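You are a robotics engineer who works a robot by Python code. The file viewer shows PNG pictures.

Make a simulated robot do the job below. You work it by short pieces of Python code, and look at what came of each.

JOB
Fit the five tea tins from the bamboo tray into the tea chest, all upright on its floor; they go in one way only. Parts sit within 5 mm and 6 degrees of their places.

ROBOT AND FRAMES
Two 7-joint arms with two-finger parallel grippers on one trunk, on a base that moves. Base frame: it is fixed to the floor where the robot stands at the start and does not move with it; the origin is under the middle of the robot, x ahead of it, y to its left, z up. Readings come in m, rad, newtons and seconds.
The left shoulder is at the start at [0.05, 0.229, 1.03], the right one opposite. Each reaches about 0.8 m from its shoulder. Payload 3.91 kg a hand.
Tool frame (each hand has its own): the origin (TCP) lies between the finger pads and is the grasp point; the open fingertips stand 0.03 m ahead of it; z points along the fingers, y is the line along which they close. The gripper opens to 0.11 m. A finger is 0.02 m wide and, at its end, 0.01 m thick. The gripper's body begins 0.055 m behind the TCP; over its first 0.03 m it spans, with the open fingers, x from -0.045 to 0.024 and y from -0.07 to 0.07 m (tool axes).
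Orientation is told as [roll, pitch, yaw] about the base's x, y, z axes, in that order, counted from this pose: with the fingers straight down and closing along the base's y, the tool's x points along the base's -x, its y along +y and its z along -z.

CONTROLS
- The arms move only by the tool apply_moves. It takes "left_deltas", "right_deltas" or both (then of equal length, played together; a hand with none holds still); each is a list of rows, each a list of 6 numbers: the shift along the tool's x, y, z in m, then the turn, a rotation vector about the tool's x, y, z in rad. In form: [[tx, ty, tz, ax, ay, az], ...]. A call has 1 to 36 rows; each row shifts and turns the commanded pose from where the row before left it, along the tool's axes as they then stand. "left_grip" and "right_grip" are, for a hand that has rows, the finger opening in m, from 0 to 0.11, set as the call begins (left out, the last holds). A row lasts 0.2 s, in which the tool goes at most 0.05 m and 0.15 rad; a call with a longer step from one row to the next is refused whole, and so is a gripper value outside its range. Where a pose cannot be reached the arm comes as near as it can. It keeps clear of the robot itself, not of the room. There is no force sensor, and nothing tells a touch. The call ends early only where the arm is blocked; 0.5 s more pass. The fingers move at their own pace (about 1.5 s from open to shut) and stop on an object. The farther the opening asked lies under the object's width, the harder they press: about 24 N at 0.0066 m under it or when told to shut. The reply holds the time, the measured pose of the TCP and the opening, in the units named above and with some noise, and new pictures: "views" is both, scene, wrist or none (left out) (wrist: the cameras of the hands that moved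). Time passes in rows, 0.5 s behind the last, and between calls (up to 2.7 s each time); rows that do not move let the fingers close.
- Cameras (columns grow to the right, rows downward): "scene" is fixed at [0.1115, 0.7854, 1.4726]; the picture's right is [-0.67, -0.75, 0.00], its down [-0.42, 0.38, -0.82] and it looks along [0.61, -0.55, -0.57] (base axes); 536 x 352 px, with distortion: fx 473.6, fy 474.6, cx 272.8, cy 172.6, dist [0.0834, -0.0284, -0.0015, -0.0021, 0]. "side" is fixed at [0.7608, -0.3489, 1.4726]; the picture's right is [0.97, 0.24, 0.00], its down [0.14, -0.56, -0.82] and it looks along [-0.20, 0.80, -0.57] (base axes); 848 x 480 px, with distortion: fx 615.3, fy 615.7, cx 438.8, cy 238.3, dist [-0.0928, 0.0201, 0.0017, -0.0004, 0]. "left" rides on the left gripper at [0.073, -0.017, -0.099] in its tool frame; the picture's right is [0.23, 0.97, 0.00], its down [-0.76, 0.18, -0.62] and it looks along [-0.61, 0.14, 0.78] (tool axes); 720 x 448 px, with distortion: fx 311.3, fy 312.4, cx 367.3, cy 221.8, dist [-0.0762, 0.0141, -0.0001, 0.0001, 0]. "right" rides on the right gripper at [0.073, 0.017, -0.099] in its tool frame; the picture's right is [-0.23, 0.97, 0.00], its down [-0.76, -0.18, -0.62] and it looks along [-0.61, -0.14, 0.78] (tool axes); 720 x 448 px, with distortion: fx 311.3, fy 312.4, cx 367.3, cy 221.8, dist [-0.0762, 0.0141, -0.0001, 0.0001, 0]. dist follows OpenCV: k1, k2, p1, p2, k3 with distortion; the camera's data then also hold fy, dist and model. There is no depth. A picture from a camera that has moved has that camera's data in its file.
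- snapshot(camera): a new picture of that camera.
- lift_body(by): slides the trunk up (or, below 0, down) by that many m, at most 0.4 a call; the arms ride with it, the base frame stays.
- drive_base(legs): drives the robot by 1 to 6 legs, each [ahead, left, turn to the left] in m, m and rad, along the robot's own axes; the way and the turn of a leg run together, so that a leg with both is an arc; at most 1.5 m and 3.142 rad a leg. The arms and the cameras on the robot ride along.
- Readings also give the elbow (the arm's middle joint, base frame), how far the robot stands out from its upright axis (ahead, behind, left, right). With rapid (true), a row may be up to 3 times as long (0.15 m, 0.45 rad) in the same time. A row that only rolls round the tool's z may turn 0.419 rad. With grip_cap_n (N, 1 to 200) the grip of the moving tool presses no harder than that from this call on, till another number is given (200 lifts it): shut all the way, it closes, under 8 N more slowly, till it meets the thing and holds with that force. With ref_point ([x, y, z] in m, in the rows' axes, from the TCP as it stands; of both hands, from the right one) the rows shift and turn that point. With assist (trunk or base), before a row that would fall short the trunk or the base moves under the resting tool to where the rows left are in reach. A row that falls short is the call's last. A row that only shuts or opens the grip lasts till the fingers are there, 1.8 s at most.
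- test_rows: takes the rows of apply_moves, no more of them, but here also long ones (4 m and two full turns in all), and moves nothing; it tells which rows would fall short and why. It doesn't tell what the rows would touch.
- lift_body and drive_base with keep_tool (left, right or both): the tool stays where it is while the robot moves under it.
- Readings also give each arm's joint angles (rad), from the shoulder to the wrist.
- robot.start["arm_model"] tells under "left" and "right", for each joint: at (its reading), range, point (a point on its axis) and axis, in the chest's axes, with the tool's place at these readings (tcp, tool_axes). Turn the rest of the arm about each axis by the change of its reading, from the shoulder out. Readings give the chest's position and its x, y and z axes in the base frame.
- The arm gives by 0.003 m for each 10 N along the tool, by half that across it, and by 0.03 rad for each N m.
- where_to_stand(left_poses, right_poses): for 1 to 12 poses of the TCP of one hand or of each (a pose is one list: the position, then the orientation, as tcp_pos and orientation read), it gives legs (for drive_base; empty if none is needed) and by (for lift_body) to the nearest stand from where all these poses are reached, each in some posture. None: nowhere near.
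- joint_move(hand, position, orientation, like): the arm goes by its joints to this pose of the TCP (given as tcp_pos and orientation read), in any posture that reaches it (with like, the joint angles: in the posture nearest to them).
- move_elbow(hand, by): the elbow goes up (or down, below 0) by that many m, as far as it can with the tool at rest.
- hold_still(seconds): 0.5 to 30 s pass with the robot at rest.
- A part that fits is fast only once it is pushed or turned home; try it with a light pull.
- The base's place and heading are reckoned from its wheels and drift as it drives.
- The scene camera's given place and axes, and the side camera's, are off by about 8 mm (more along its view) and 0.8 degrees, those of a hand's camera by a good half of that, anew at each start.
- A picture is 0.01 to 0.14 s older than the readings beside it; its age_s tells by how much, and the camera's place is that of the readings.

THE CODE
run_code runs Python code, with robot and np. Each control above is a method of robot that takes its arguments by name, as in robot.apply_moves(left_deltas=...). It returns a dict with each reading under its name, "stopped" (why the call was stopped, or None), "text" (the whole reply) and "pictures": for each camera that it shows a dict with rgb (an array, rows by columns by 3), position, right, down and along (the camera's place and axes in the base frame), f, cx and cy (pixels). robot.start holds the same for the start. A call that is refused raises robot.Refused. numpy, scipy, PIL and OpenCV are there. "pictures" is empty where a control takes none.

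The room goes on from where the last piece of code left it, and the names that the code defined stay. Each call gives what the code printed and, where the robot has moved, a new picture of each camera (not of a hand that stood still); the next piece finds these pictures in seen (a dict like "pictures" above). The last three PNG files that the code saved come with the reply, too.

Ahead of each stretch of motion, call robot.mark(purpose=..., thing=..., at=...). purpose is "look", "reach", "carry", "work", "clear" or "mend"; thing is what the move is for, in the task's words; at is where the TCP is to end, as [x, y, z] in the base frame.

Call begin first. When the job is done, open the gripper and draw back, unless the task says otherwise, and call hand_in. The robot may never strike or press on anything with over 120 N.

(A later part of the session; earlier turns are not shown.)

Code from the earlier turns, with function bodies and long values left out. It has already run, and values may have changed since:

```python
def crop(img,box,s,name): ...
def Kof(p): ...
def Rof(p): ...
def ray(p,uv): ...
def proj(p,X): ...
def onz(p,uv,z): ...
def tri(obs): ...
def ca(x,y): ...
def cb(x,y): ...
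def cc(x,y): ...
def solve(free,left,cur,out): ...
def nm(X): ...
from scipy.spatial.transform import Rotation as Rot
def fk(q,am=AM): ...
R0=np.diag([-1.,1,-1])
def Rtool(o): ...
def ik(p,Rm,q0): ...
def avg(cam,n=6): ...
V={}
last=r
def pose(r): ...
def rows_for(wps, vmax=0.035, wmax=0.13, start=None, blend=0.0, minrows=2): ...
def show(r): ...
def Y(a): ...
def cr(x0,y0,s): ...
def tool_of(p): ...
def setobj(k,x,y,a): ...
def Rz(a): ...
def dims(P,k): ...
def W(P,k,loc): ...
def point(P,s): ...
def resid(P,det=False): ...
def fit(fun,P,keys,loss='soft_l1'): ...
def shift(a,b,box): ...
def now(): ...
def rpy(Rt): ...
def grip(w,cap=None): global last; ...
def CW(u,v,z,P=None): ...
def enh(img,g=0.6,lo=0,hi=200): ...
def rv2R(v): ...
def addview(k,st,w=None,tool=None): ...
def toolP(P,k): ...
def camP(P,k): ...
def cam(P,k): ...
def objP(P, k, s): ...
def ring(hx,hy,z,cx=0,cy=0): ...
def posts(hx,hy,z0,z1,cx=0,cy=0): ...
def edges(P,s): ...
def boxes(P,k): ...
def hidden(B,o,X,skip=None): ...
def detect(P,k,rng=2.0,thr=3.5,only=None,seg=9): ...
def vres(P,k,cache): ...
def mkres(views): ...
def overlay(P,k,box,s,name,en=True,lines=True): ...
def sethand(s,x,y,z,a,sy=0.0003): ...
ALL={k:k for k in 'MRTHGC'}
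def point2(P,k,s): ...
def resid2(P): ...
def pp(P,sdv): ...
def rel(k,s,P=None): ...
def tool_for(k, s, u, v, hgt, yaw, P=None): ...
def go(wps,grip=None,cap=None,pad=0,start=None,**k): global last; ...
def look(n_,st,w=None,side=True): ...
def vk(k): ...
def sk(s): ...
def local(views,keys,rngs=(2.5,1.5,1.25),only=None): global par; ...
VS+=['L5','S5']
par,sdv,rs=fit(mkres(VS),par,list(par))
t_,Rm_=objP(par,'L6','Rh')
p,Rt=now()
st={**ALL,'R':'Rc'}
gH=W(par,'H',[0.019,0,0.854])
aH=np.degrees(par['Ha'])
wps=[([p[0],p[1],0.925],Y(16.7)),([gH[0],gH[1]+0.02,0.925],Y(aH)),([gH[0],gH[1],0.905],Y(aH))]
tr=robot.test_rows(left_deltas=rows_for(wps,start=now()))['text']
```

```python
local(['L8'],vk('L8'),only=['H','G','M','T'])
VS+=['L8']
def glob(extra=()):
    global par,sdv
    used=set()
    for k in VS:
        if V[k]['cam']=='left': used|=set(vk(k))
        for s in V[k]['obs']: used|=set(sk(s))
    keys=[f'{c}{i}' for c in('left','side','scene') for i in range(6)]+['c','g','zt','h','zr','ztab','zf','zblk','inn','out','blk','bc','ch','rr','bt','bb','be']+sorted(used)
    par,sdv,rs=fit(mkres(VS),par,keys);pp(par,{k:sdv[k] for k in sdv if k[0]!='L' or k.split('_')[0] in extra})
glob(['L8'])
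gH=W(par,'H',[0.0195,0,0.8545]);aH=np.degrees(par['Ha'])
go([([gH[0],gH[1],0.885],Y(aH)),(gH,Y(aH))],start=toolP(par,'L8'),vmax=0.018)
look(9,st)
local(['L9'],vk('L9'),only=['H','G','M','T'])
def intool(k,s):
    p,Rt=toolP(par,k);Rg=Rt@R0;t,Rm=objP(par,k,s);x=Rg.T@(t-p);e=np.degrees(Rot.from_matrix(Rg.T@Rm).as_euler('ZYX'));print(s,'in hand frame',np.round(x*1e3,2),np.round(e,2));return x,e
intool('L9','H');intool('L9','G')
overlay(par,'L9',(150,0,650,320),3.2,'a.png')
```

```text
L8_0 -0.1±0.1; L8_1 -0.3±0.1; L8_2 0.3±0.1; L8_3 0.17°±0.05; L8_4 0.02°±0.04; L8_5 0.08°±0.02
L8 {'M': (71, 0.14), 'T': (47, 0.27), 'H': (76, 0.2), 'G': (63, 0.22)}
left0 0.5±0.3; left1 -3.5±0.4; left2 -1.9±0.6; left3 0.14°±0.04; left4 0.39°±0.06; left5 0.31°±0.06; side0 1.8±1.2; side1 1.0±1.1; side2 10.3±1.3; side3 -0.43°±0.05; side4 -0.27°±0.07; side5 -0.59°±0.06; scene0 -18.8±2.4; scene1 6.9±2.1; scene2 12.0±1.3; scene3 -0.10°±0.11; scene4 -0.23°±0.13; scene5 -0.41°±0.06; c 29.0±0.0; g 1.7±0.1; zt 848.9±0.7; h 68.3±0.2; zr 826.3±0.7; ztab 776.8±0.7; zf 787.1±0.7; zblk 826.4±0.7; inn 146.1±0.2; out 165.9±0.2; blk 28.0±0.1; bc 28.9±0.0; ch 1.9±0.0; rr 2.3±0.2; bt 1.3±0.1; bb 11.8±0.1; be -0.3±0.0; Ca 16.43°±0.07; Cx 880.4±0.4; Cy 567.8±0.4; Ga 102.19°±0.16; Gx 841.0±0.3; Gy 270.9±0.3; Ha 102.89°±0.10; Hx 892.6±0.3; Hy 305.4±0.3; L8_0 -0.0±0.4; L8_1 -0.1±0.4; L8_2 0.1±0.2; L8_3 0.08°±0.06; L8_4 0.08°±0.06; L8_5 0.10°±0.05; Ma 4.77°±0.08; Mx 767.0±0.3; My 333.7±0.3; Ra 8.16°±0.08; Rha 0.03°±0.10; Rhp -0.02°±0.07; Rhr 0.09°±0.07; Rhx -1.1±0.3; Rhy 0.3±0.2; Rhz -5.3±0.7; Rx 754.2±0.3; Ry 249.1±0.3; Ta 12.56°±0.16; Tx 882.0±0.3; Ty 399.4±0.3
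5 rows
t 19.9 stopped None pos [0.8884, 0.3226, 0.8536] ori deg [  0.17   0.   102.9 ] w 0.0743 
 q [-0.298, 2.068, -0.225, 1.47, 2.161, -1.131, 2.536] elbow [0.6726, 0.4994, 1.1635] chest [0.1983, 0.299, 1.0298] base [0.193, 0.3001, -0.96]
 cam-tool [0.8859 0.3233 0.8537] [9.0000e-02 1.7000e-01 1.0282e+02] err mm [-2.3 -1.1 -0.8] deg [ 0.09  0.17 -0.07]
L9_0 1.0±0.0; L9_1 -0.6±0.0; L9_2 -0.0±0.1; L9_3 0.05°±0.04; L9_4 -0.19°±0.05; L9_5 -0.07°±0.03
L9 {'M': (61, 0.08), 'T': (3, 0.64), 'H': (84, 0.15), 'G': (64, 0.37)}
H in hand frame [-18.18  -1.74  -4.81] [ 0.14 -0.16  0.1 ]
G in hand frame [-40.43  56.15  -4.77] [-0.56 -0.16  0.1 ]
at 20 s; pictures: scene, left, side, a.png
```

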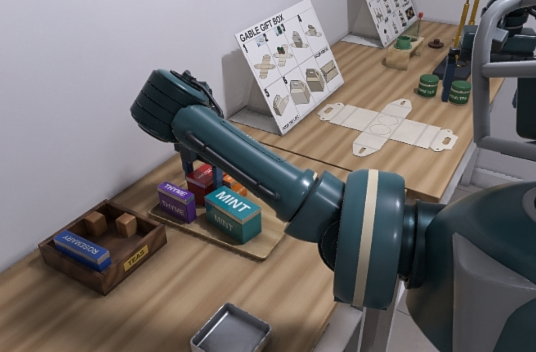

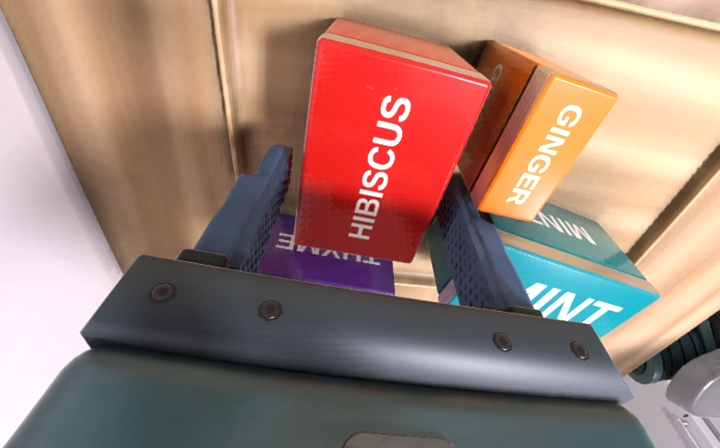

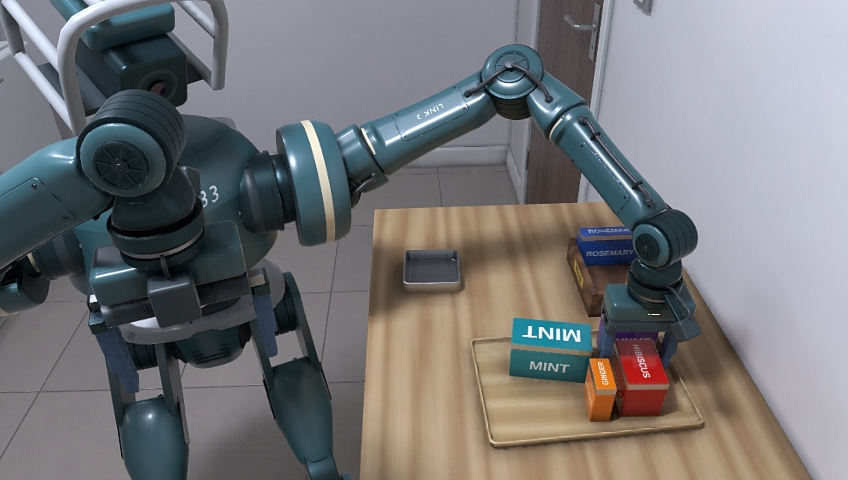

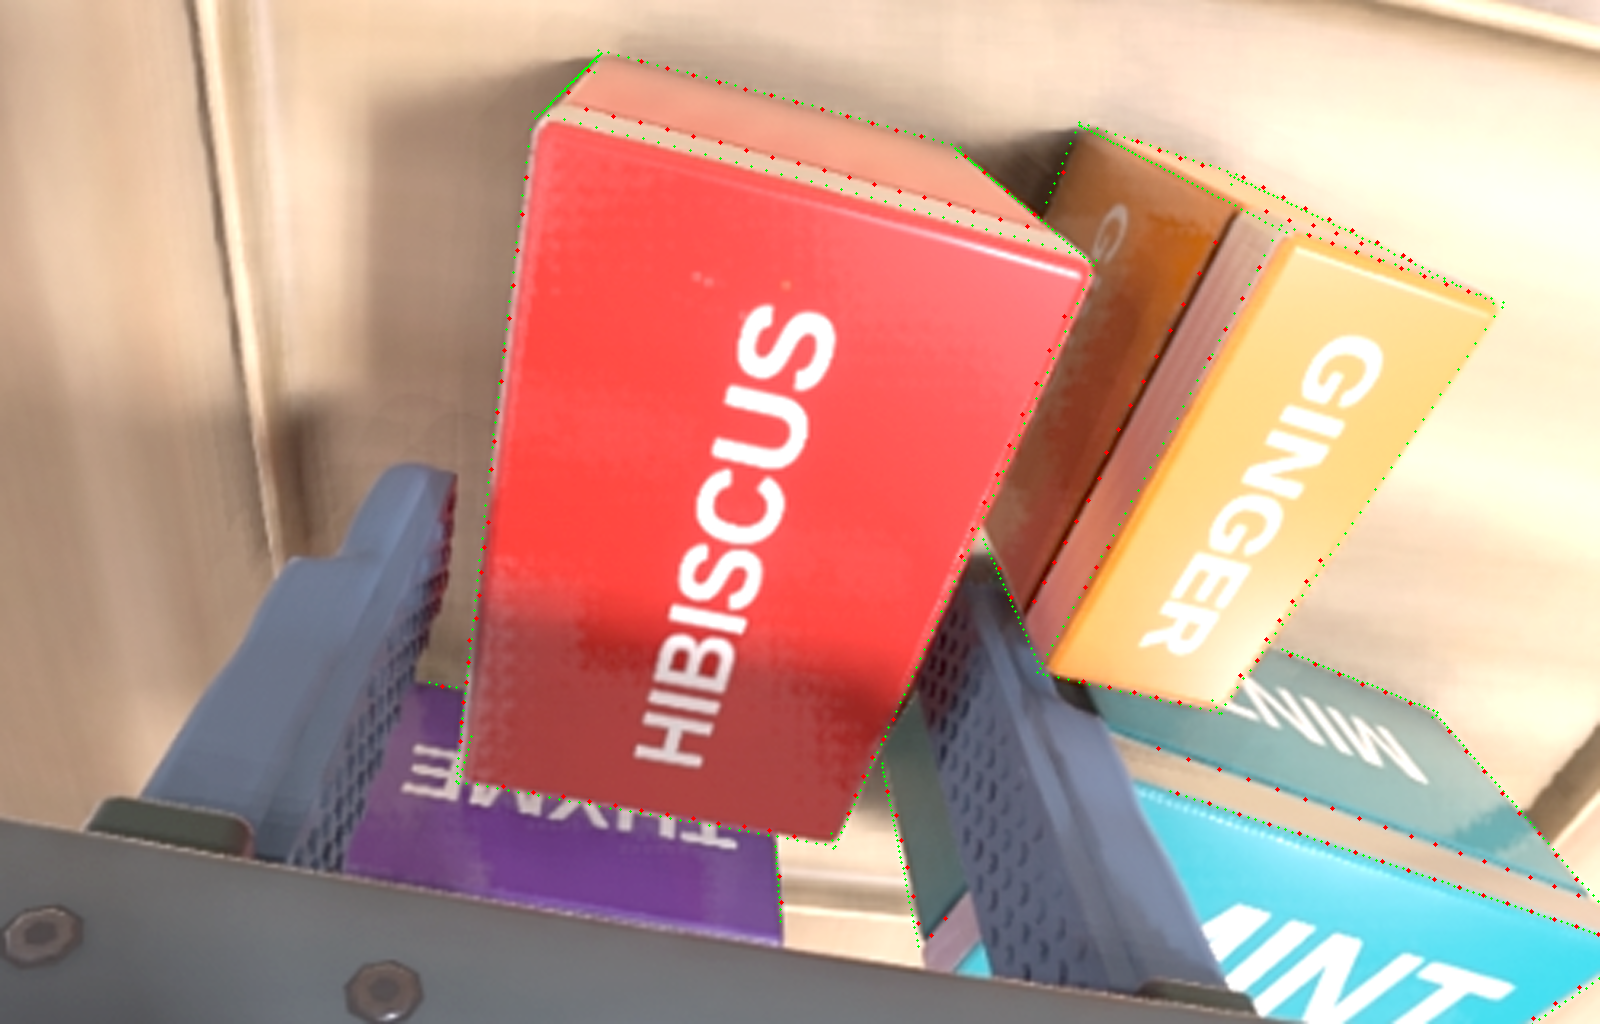

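```python
VS+=['L9']
grip(0.046)
sethand('Hh',-0.0182,0.0003,-0.0048,0)
st={**ALL,'R':'Rc','H':'Hh'}
look(10,st)
local(['L10'],vk('L10')+sk('Hh'),only=['Hh','G','M','T'])
robot.mark(purpose="carry",thing="hibiscus tea tin",at=[float(x) for x in CW(0.0145,0.018,0.860)])
p,Rt=toolP(par,'L10')
hv=tool_for('L10','Hh',15.5,-3,50,90);hv2=tool_for('L10','Hh',15.5,-8,78,90)
wps=[([p[0]+0.001,p[1],0.945],Y(102.9)),hv2,hv]
tr=robot.test_rows(left_deltas=rows_for(wps,start=(p,Rt)))['text'];print(tr,wps)
if 'every row' in tr and last['left_width']>0.05:
    go(wps,start=(p,Rt),vmax=0.033)
    look(11,st)
    overlay(par,'L11',(150,0,650,320),3.2,'a.png');overlay(par,'S11',(550,180,710,330),8,'b.png')
```

```text
t 20.7 stopped None pos [0.8883, 0.3227, 0.8536] ori deg [  0.17   0.   102.9 ] w 0.0565 
 q [-0.298, 2.068, -0.227, 1.471, 2.161, -1.131, 2.536] elbow [0.6726, 0.4994, 1.1635] chest [0.1982, 0.299, 1.0298] base [0.193, 0.3001, -0.96]
 cam-tool [0.8858 0.3233 0.8538] [8.0000e-02 1.9000e-01 1.0282e+02]
L10_0 0.8±0.1; L10_1 -0.3±0.1; L10_2 -0.6±0.2; L10_3 -0.02°±0.06; L10_4 0.03°±0.06; L10_5 -0.00°±0.04; Hhx -18.3±0.0; Hhy 0.5±0.0; Hhz -4.8±0.1; Hha 0.36°±0.07; Hhr -0.09°±0.19; Hhp 0.05°±0.06
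L10 {'M': (55, 0.07), 'T': (1, 1.12), 'Hh': (95, 0.15), 'G': (68, 0.3)}
every row is in reach [([np.float64(0.8876219859273956), np.float64(0.3229413234344075), 0.945], [0, 0, 1.7959438003021653]), (array([0.89293869, 0.58229826, 0.93815833]), array([ 1.62884428e-03, -9.56193786e-04,  1.85125667e+00])), (array([0.89152468, 0.58709415, 0.91015833]), array([ 1.62884428e-03, -9.56193786e-04,  1.85125667e+00]))]
13 rows
t 23.8 stopped None pos [0.8927, 0.5879, 0.9109] ori deg [  0.4   -0.4  105.88] w 0.0565 
 q [0.508, 2.124, -1.093, 1.21, 2.213, -1.33, 1.946] elbow [0.5985, 0.5992, 1.166] chest [0.1971, 0.2995, 1.0293] base [0.193, 0.3001, -0.96]
 cam-tool [0.8926 0.5878 0.9106] [  0.37  -0.27 105.94] err mm [1.1 0.7 0.4] deg [ 0.28 -0.21 -0.13]
at 24 s; pictures: scene, left, side, a.png, b.png
```

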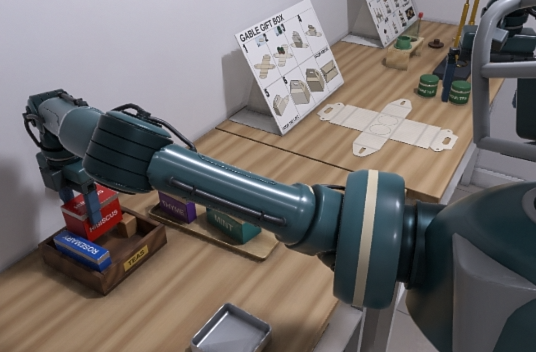

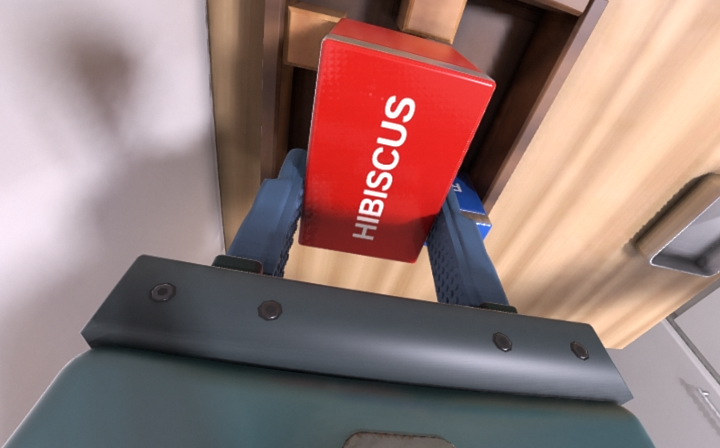

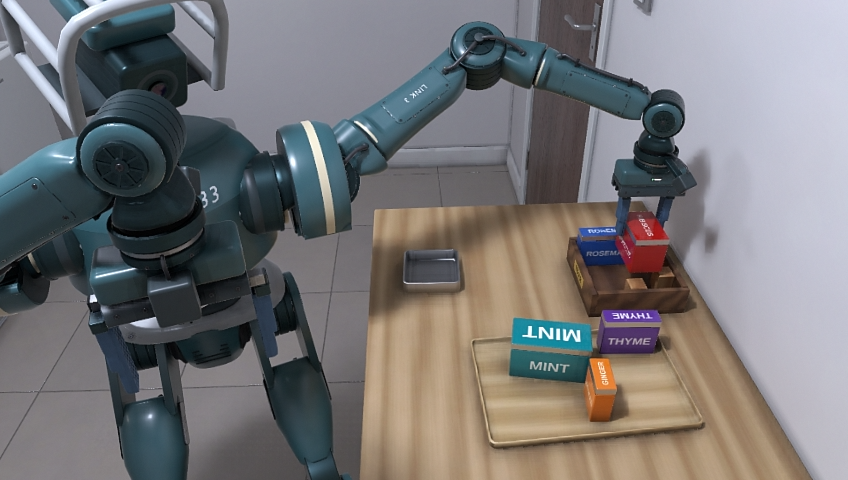

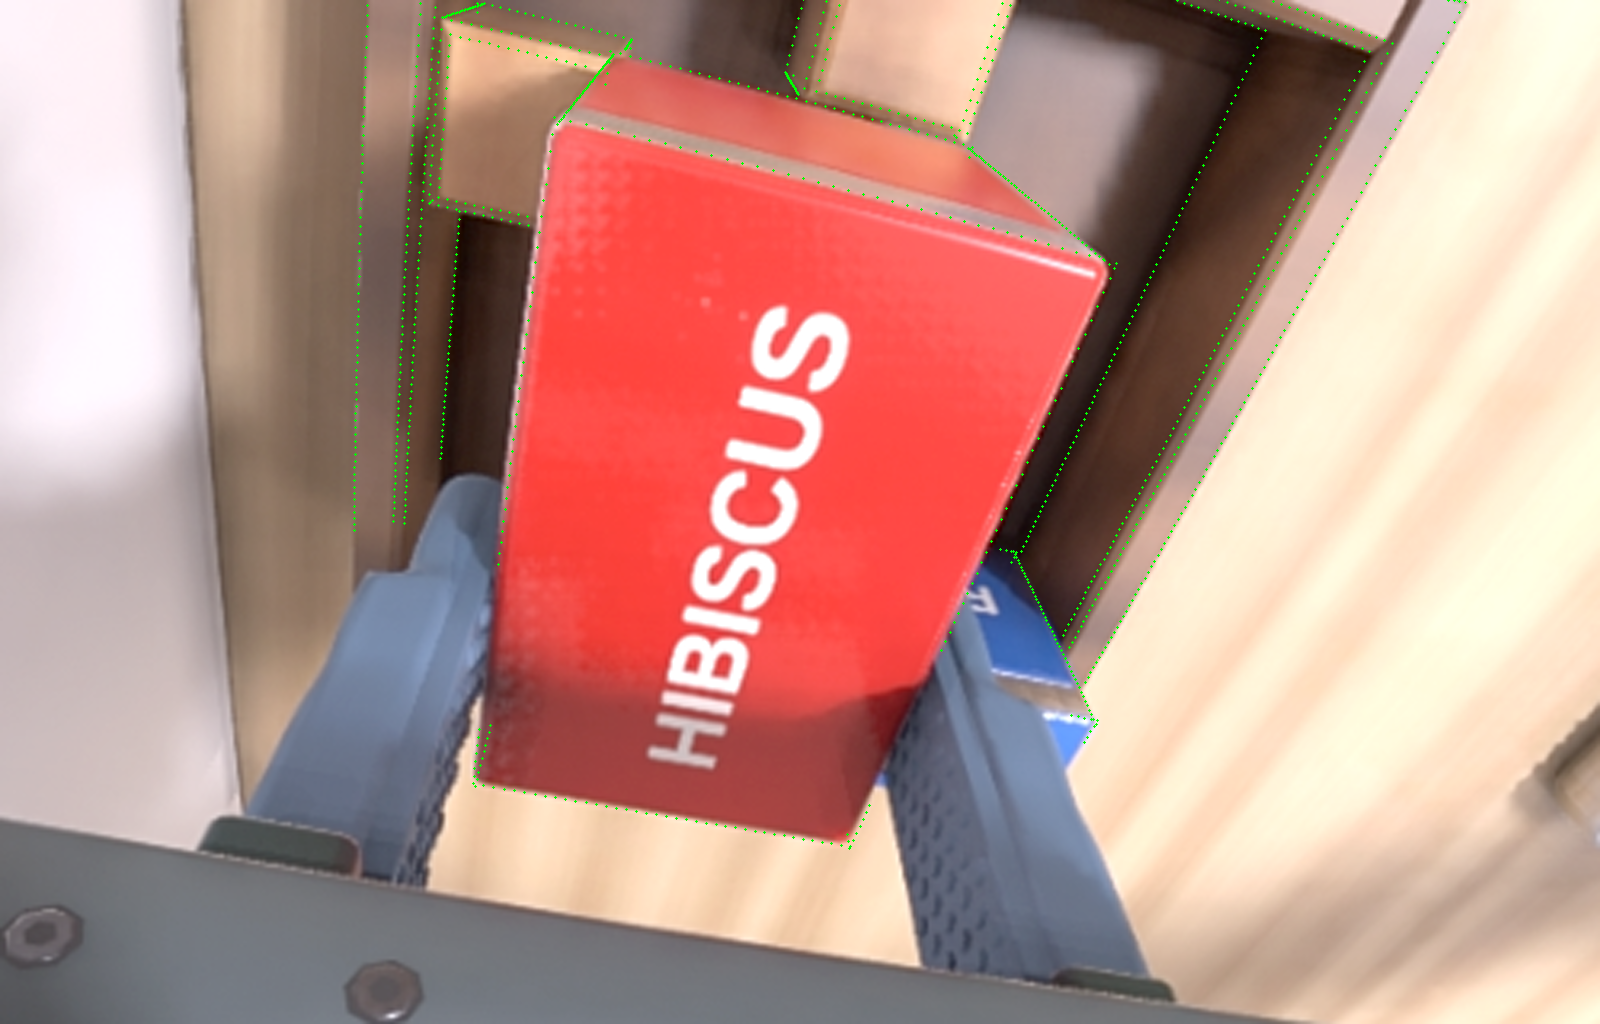

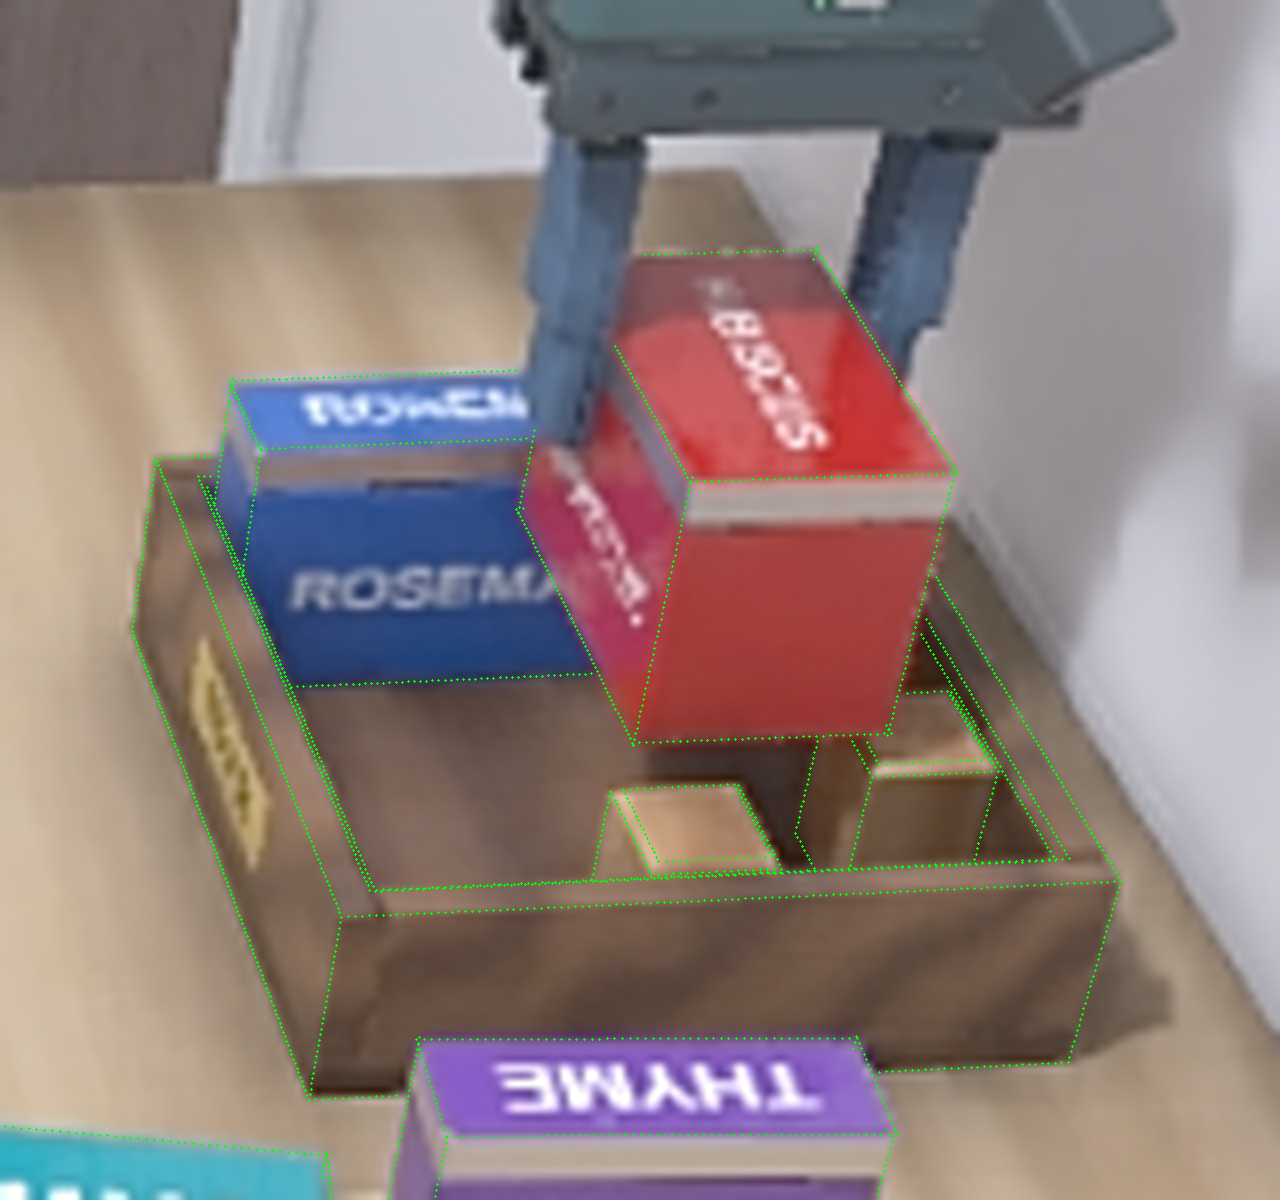

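```python
local(['L11'],vk('L11')+sk('Hh'),only=['C','Hh'])
detect(par,'S11',rng=1.25,only=['Hh','Rc']);detect(par,'L11',rng=1.25,only=['Rc'])
local(['L7'],vk('L7')+sk('Rc'),only=['C','Rc'])
VS+=['L7','L11','S11']
glob(['L11'])
rel('L11','Hh');rel('L11','Rc')
```

```text
L11_0 0.0±0.1; L11_1 0.1±0.1; L11_2 -1.0±0.1; L11_3 0.02°±0.07; L11_4 -0.03°±0.06; L11_5 0.06°±0.04; Hhx -18.3±0.0; Hhy 0.0±0.1; Hhz -4.4±0.2; Hha 0.36°±0.08; Hhr 0.19°±0.18; Hhp 0.05°±0.07
L11 {'Hh': (94, 0.28), 'C': (206, 0.3)}
L7_0 -0.1±0.0; L7_1 0.4±0.1; L7_2 -0.4±0.1; L7_3 -0.10°±0.04; L7_4 -0.17°±0.04; L7_5 0.00°±0.02; Rcx 849.4±0.0; Rcy 619.9±0.1; Rca 16.91°±0.05
L7 {'Rc': (119, 0.18), 'C': (300, 0.17)}
left0 0.7±0.2; left1 -3.6±0.4; left2 -2.2±0.5; left3 0.15°±0.04; left4 0.45°±0.05; left5 0.30°±0.05; side0 1.4±1.1; side1 0.9±1.0; side2 10.7±1.2; side3 -0.44°±0.05; side4 -0.29°±0.06; side5 -0.62°±0.05; scene0 -19.1±2.3; scene1 6.8±2.0; scene2 12.1±1.2; scene3 -0.10°±0.11; scene4 -0.26°±0.13; scene5 -0.43°±0.05; c 29.0±0.0; g 1.5±0.1; zt 849.2±0.7; h 68.2±0.2; zr 826.6±0.7; ztab 777.0±0.7; zf 787.3±0.7; zblk 826.8±0.7; inn 146.1±0.2; out 165.8±0.2; blk 28.0±0.0; bc 28.9±0.0; ch 1.9±0.0; rr 2.5±0.1; bt 1.2±0.1; bb 11.7±0.1; be -0.3±0.0; Ca 16.38°±0.06; Cx 880.2±0.3; Cy 567.6±0.3; Ga 102.27°±0.12; Gx 840.7±0.3; Gy 270.8±0.2; Ha 102.91°±0.08; Hha 0.32°±0.10; Hhp 0.03°±0.08; Hhr 0.16°±0.17; Hhx -18.6±0.2; Hhy 0.0±0.2; Hhz -4.1±0.7; Hx 892.3±0.3; Hy 305.3±0.2; L11_0 -0.2±0.3; L11_1 0.0±0.3; L11_2 -0.8±0.2; L11_3 0.01°±0.07; L11_4 -0.01°±0.06; L11_5 0.05°±0.05; Ma 4.73°±0.07; Mx 766.6±0.2; My 333.7±0.2; Ra 8.13°±0.07; Rca 16.89°±0.08; Rcx 849.2±0.3; Rcy 619.7±0.3; Rha -0.01°±0.09; Rhp -0.05°±0.07; Rhr 0.07°±0.06; Rhx -1.4±0.2; Rhy 0.3±0.2; Rhz -5.4±0.7; Rx 753.8±0.3; Ry 249.2±0.3; Ta 12.50°±0.15; Tx 881.6±0.2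; Ty 399.2±0.2
Hh: bottom u 16.60 v -2.39 above floor 50.04 | top u 17.23 v -2.68 | yaw 89.93 lean u 0.53 v -0.25
Rc: bottom u -15.06 v 58.68 above floor 0.00 | top u -15.06 v 58.68 | yaw 0.51 lean u 0.00 v 0.00
at 24 s; pictures: none, as the robot has not moved
```

```python
go([tool_for('L11','Hh',13.8,0.6,46,90),tool_for('L11','Hh',13.8,0.6,12,90)],start=toolP(par,'L11'),vmax=0.009)
look(12,st)
local(['L12'],vk('L12')+sk('Hh'),only=['C','Hh']);rel('L12','Hh')
overlay(par,'L12',(150,0,650,320),3.2,'a.png');overlay(par,'S12',(550,180,710,330),8,'b.png')
```

```text
6 rows
t 25.4 stopped None pos [0.8893, 0.5906, 0.8733] ori deg [ -0.46   0.17 105.88] w 0.0565 
 q [0.553, 2.101, -1.196, 1.264, 2.206, -1.218, 1.953] elbow [0.6035, 0.6035, 1.1534] chest [0.1972, 0.2995, 1.0293] base [0.193, 0.3001, -0.96]
 cam-tool [0.8889 0.5914 0.8729] [ -0.54   0.26 106.  ] err mm [0.7 1.4 1.2] deg [-0.38  0.29 -0.06]
L12_0 0.3±0.1; L12_1 -0.7±0.1; L12_2 -0.7±0.1; L12_3 -0.03°±0.06; L12_4 -0.03°±0.06; L12_5 0.00°±0.03; Hhx -18.6±0.0; Hhy -0.0±0.0; Hhz -4.1±0.1; Hha 0.31°±0.08; Hhr -0.26°±0.21; Hhp -0.14°±0.06
L12 {'Hh': (93, 0.21), 'C': (262, 0.3)}
Hh: bottom u 16.05 v 0.77 above floor 12.68 | top u 15.07 v 0.96 | yaw 89.93 lean u -0.83 v 0.16
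at 25 s; pictures: scene, left, side, a.png, b.png
```

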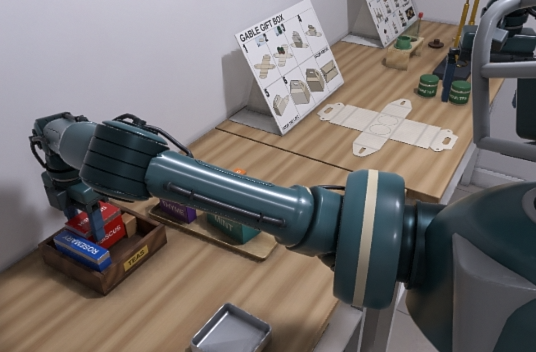

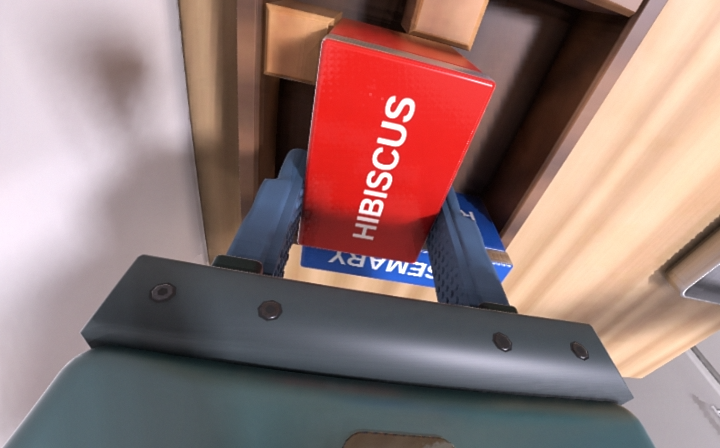

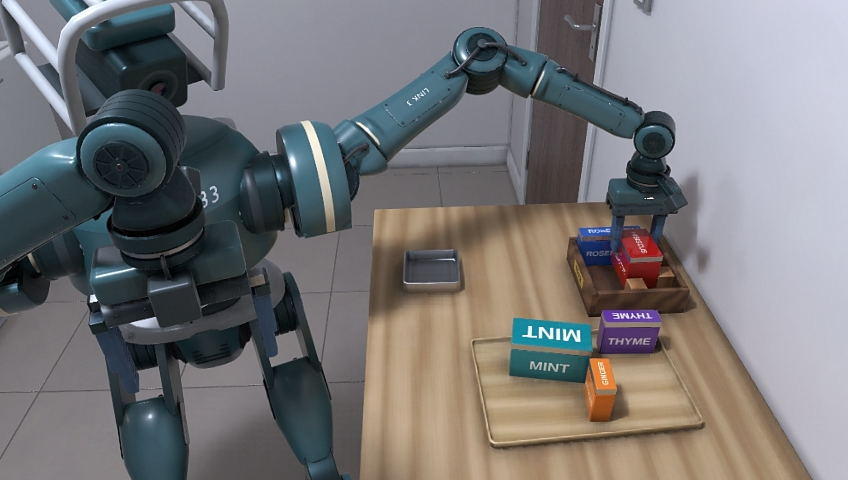

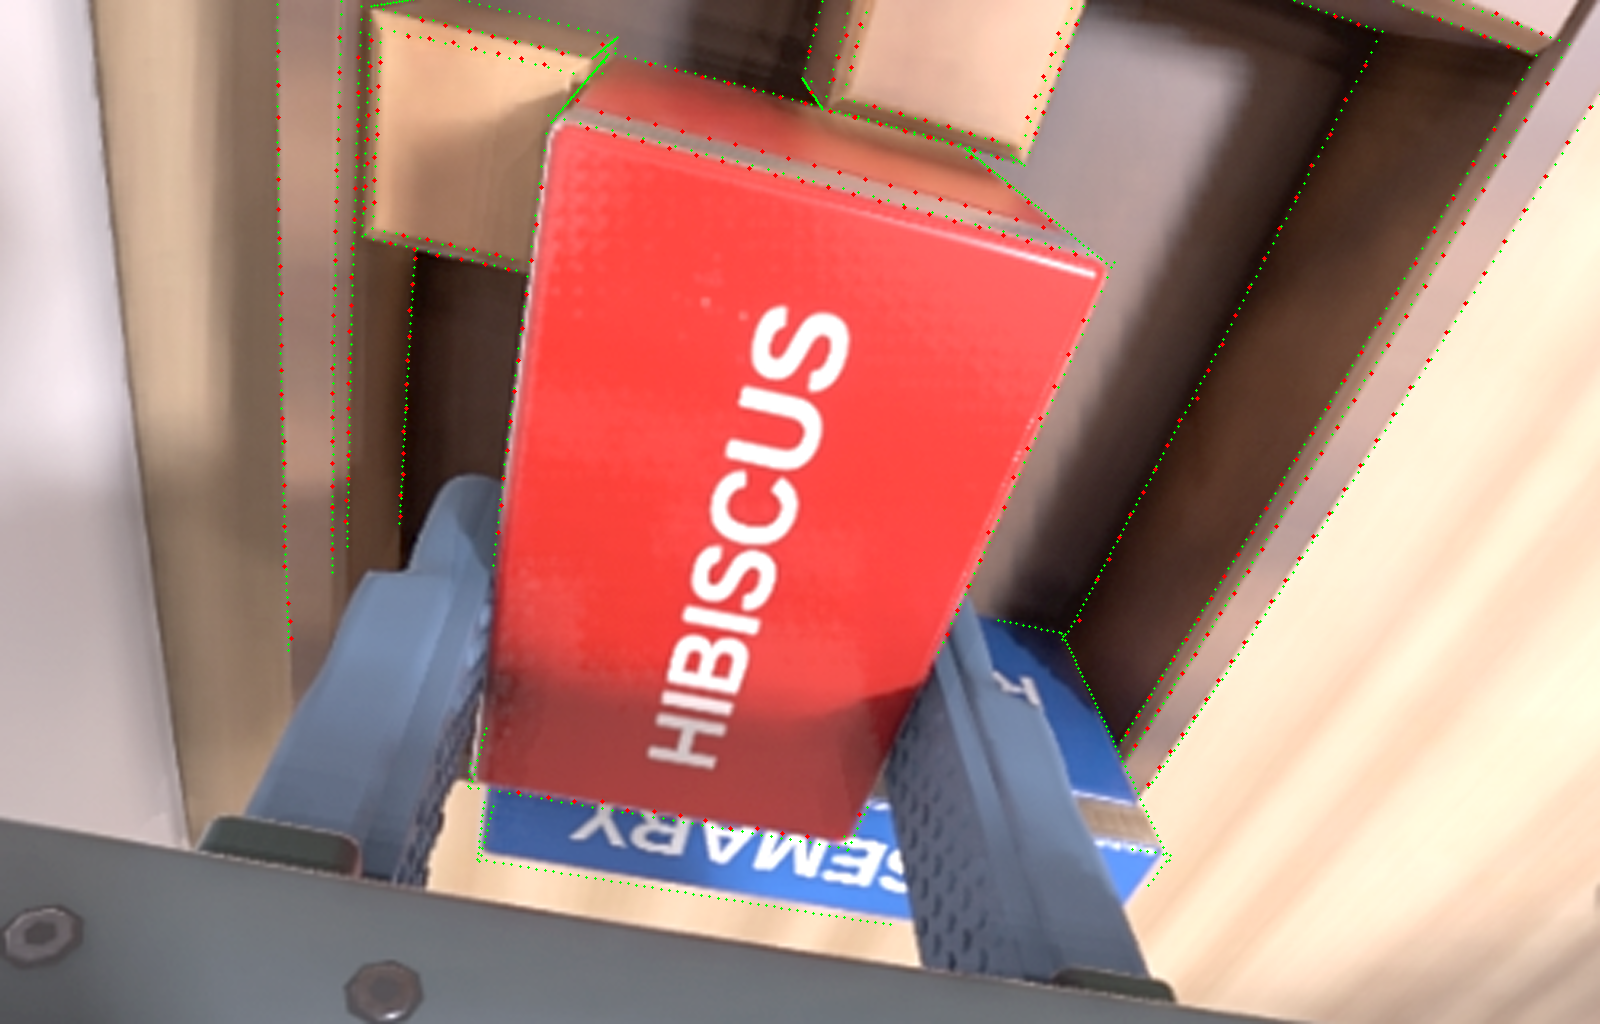

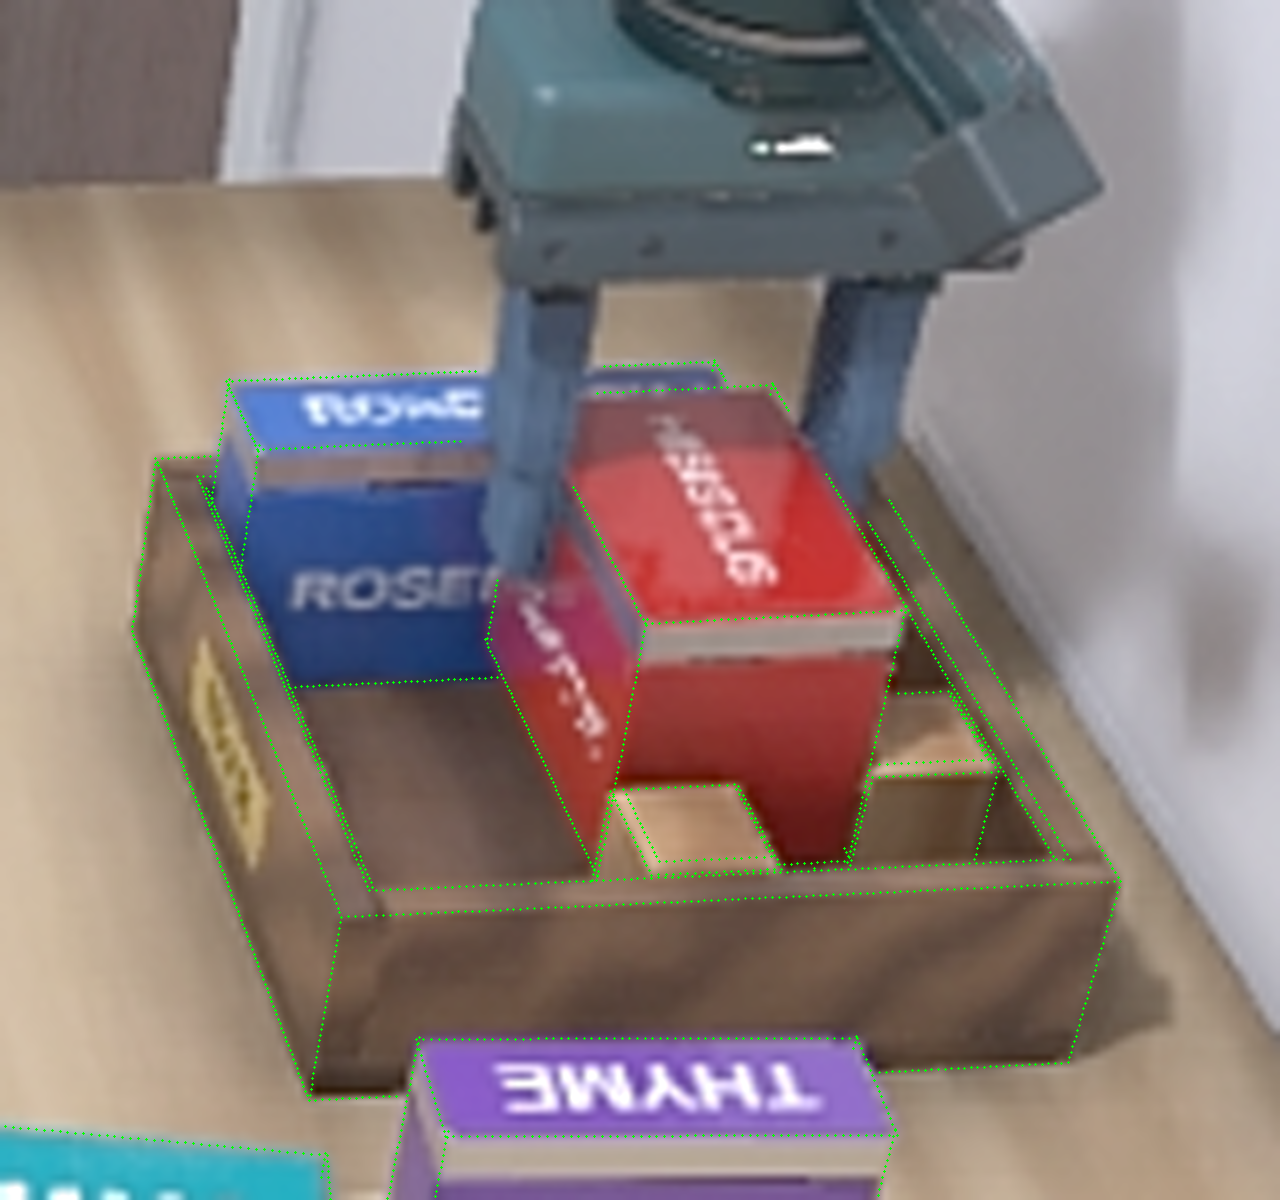

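```python
detect(par,'S12',rng=1.25,only=['Hh','Rc']);VS+=['L12','S12']
par,sdv,rs=fit(mkres(['L11','L12','S11','S12']),par,vk('L11')+vk('L12')+sk('Hh'));rel('L12','Hh')
def soften(wp,k,f=0.5,s=None):
    # apply only part of the turn, about the held tin's middle
    p,Rt=toolP(par,k);Rd=Rtool(wp[1]);rv=Rot.from_matrix(Rd@Rt.T).as_rotvec();Rn=rv2R(rv*f)@Rt
    t,Rm=objP(par,k,s);loc=Rt.T@(t+Rm@[0,0,-par['h']/2]-p)
    return wp[0]+Rd@loc-Rn@loc,np.radians(rpy(Rn))
go([soften(tool_for('L12','Hh',14.8,0.6,-0.6,90),'L12',0.6,'Hh')],start=toolP(par,'L12'),vmax=0.007)
look(13,st)
local(['L13'],vk('L13'),only=['C','Hh']);rel('L13','Hh')
overlay(par,'L13',(150,0,650,320),3.2,'a.png');overlay(par,'S13',(550,180,710,330),8,'b.png')
```

```text
Hh: bottom u 15.66 v 0.70 above floor 12.57 | top u 15.07 v 0.99 | yaw 89.97 lean u -0.50 v 0.24
4 rows
t 26.5 stopped None pos [0.888, 0.5899, 0.8619] ori deg [ -0.29  -0.17 106.46] w 0.0565 
 q [0.524, 2.091, -1.211, 1.265, 2.227, -1.185, 1.955] elbow [0.6045, 0.6013, 1.1518] chest [0.1985, 0.2997, 1.0292] base [0.193, 0.3001, -0.96]
 cam-tool [0.8881 0.5903 0.8602] [-2.7000e-01 -9.0000e-02  1.0645e+02] err mm [-0.9 -0.   1.1] deg [-0.01 -0.25  0.42]
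L13_0 0.4±0.1; L13_1 0.4±0.1; L13_2 -0.6±0.1; L13_3 -0.01°±0.05; L13_4 -0.04°±0.05; L13_5 0.04°±0.03
L13 {'Hh': (87, 0.23), 'C': (284, 0.29)}
Hh: bottom u 14.79 v 1.34 above floor -0.17 | top u 14.49 v 1.19 | yaw 90.45 lean u -0.25 v -0.13
at 27 s; pictures: scene, left, side, a.png, b.png
```

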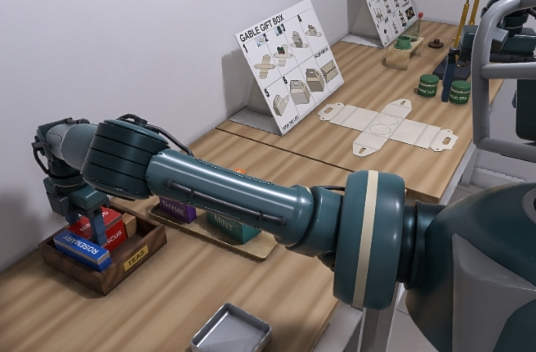

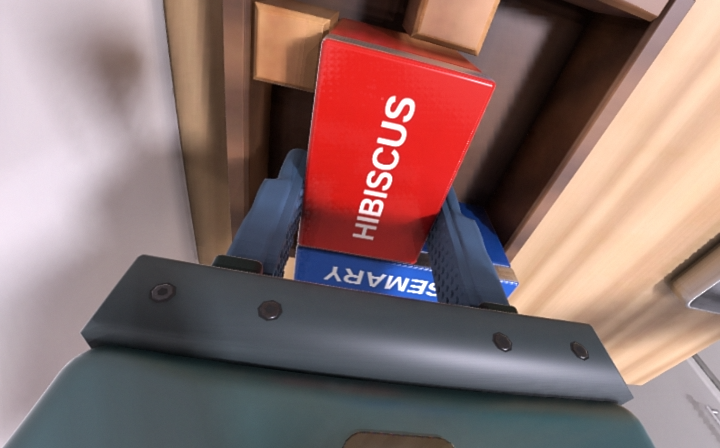

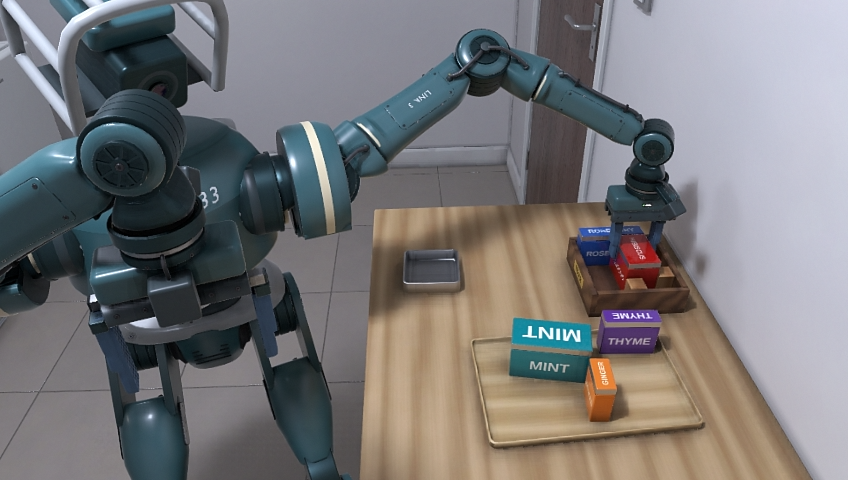

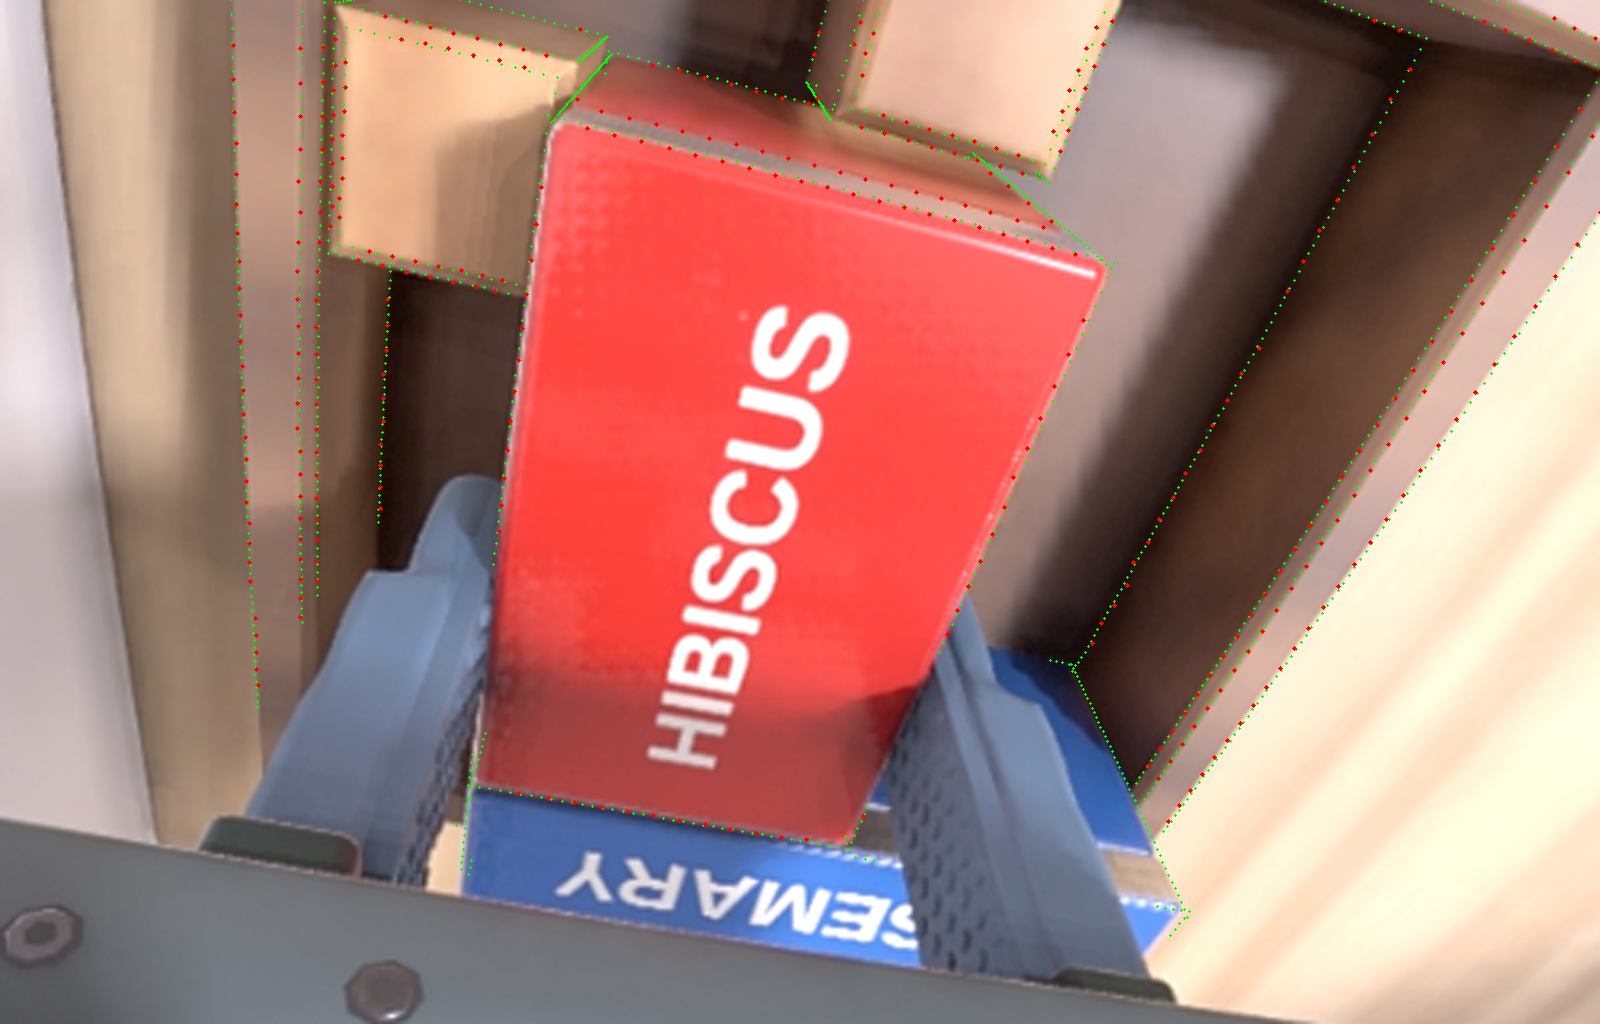

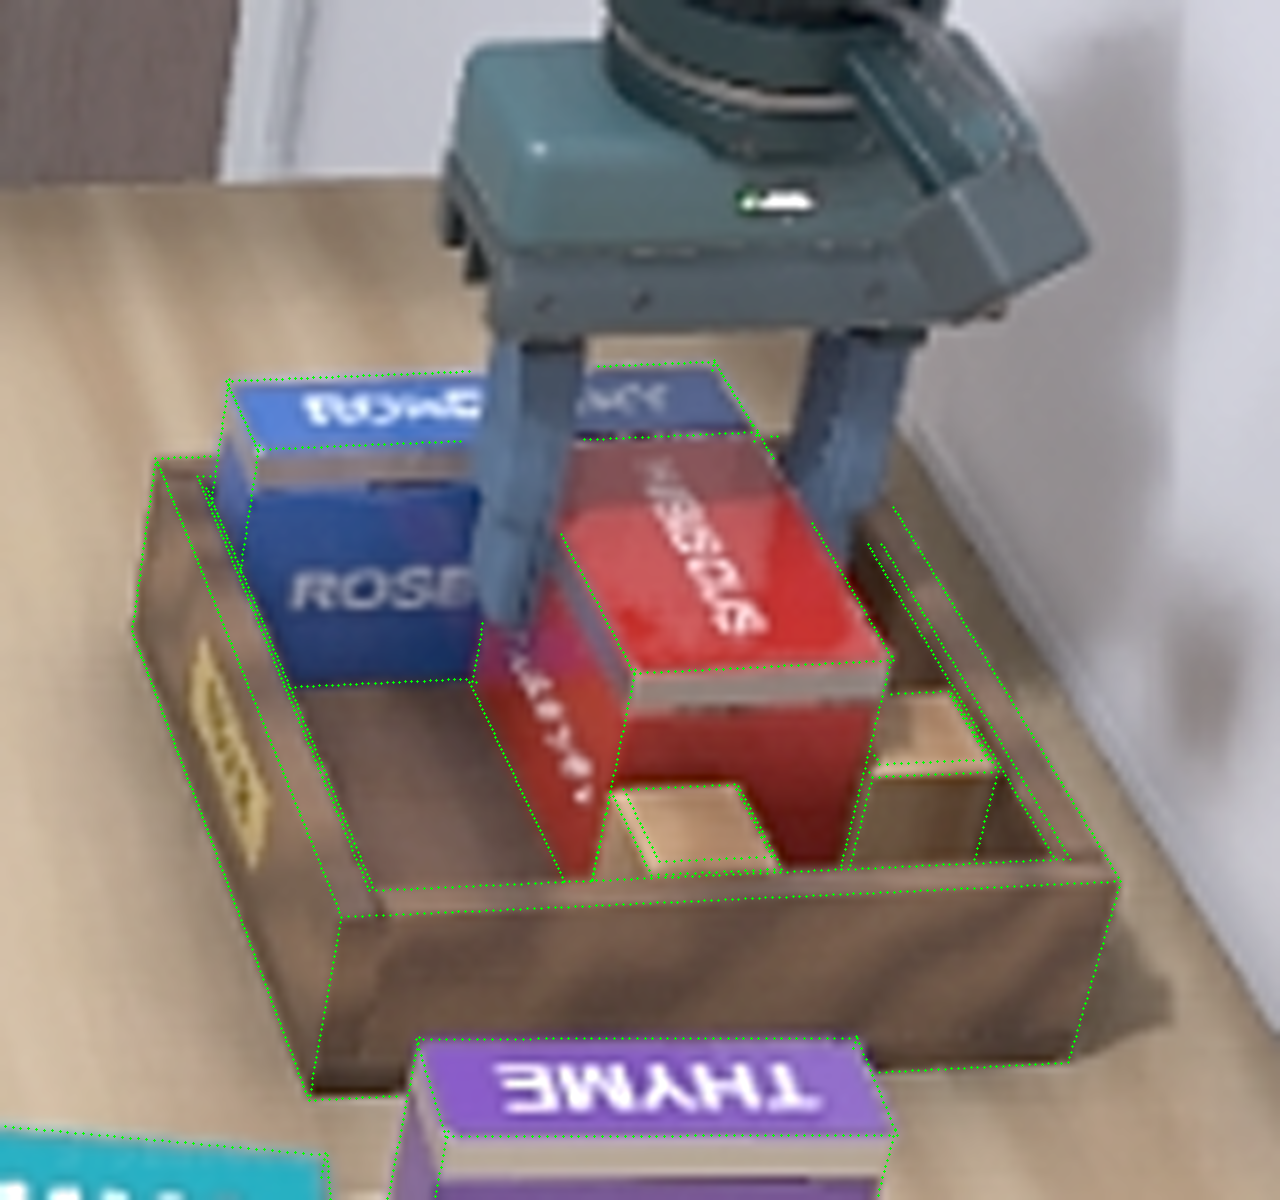

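```python
def settle(k,s):
    t_,Rm_=objP(par,k,s);n_=s[0]+'c';par.update({n_+'x':t_[0],n_+'y':t_[1],n_+'a':np.arctan2(Rm_[1,0],Rm_[0,0])})
settle('L13','Hh')
p,Rt=now()
robot.mark(purpose="clear",thing="hibiscus tea tin",at=[float(p[0]),float(p[1]),0.91])
grip(0.068)
st={**ALL,'R':'Rc','H':'Hc'}
look(14,st)
gM=W(par,'M',[-0.041,0,0.8535]);aM=np.degrees(par['Ma'])
robot.mark(purpose="reach",thing="mint tea tin",at=[float(x) for x in gM])
wps=[([p[0],p[1],0.93],Y(106.4)),([gM[0]+0.008,gM[1]+0.015,0.93],Y(aM)),([gM[0],gM[1],0.905],Y(aM))]
tr=robot.test_rows(left_deltas=rows_for(wps,start=now()))['text'];print(tr)
if 'every row' in tr:
    go(wps,grip=0.074)
    look(15,st)
    V['N15']=avg('scene');addview('N15',st,0.074,'L15')
    local(['L15'],vk('L15'),only=['G','M','T','C']);intool('L15','M')
    overlay(par,'L15',(220,0,720,320),3.2,'a.png');overlay(par,'S15',(550,200,710,330),8,'b.png');overlay(par,'N15',(25,195,185,305),9,'c.png')
```

```text
t 27.3 stopped None pos [0.888, 0.5898, 0.8618] ori deg [ -0.11  -0.23 105.83] w 0.0681 
 q [0.525, 2.091, -1.211, 1.265, 2.225, -1.187, 1.948] elbow [0.6045, 0.6013, 1.1518] chest [0.1985, 0.2996, 1.0292] base [0.193, 0.3001, -0.96]
 cam-tool [0.8886 0.5906 0.8593] [-1.50e-01 -7.00e-02  1.06e+02]
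every row is in reach
18 rows
t 31.4 stopped None pos [0.7267, 0.3296, 0.9063] ori deg [0.06 0.23 4.93] w 0.0743 
 q [0.543, 2.08, -0.611, 2.145, 1.939, -1.34, 1.293] elbow [0.6049, 0.5968, 1.1586] chest [0.1972, 0.2992, 1.0295] base [0.193, 0.3001, -0.96]
 cam-tool [0.7248 0.3294 0.9054] [0.14 0.25 4.86] err mm [-0.9 -0.9  0.4] deg [0.14 0.25 0.14]
L15_0 0.9±0.1; L15_1 -0.7±0.1; L15_2 0.8±0.2; L15_3 0.08°±0.04; L15_4 -0.03°±0.06; L15_5 0.21°±0.04
L15 {'M': (78, 0.16), 'T': (6, 0.87), 'G': (13, 0.58), 'C': (41, 0.16)}
M in hand frame [ 41.39   1.05 -56.86] [-0.35 -0.21 -0.22]
at 31 s; pictures: scene, left, side, a.png, b.png, c.png
```

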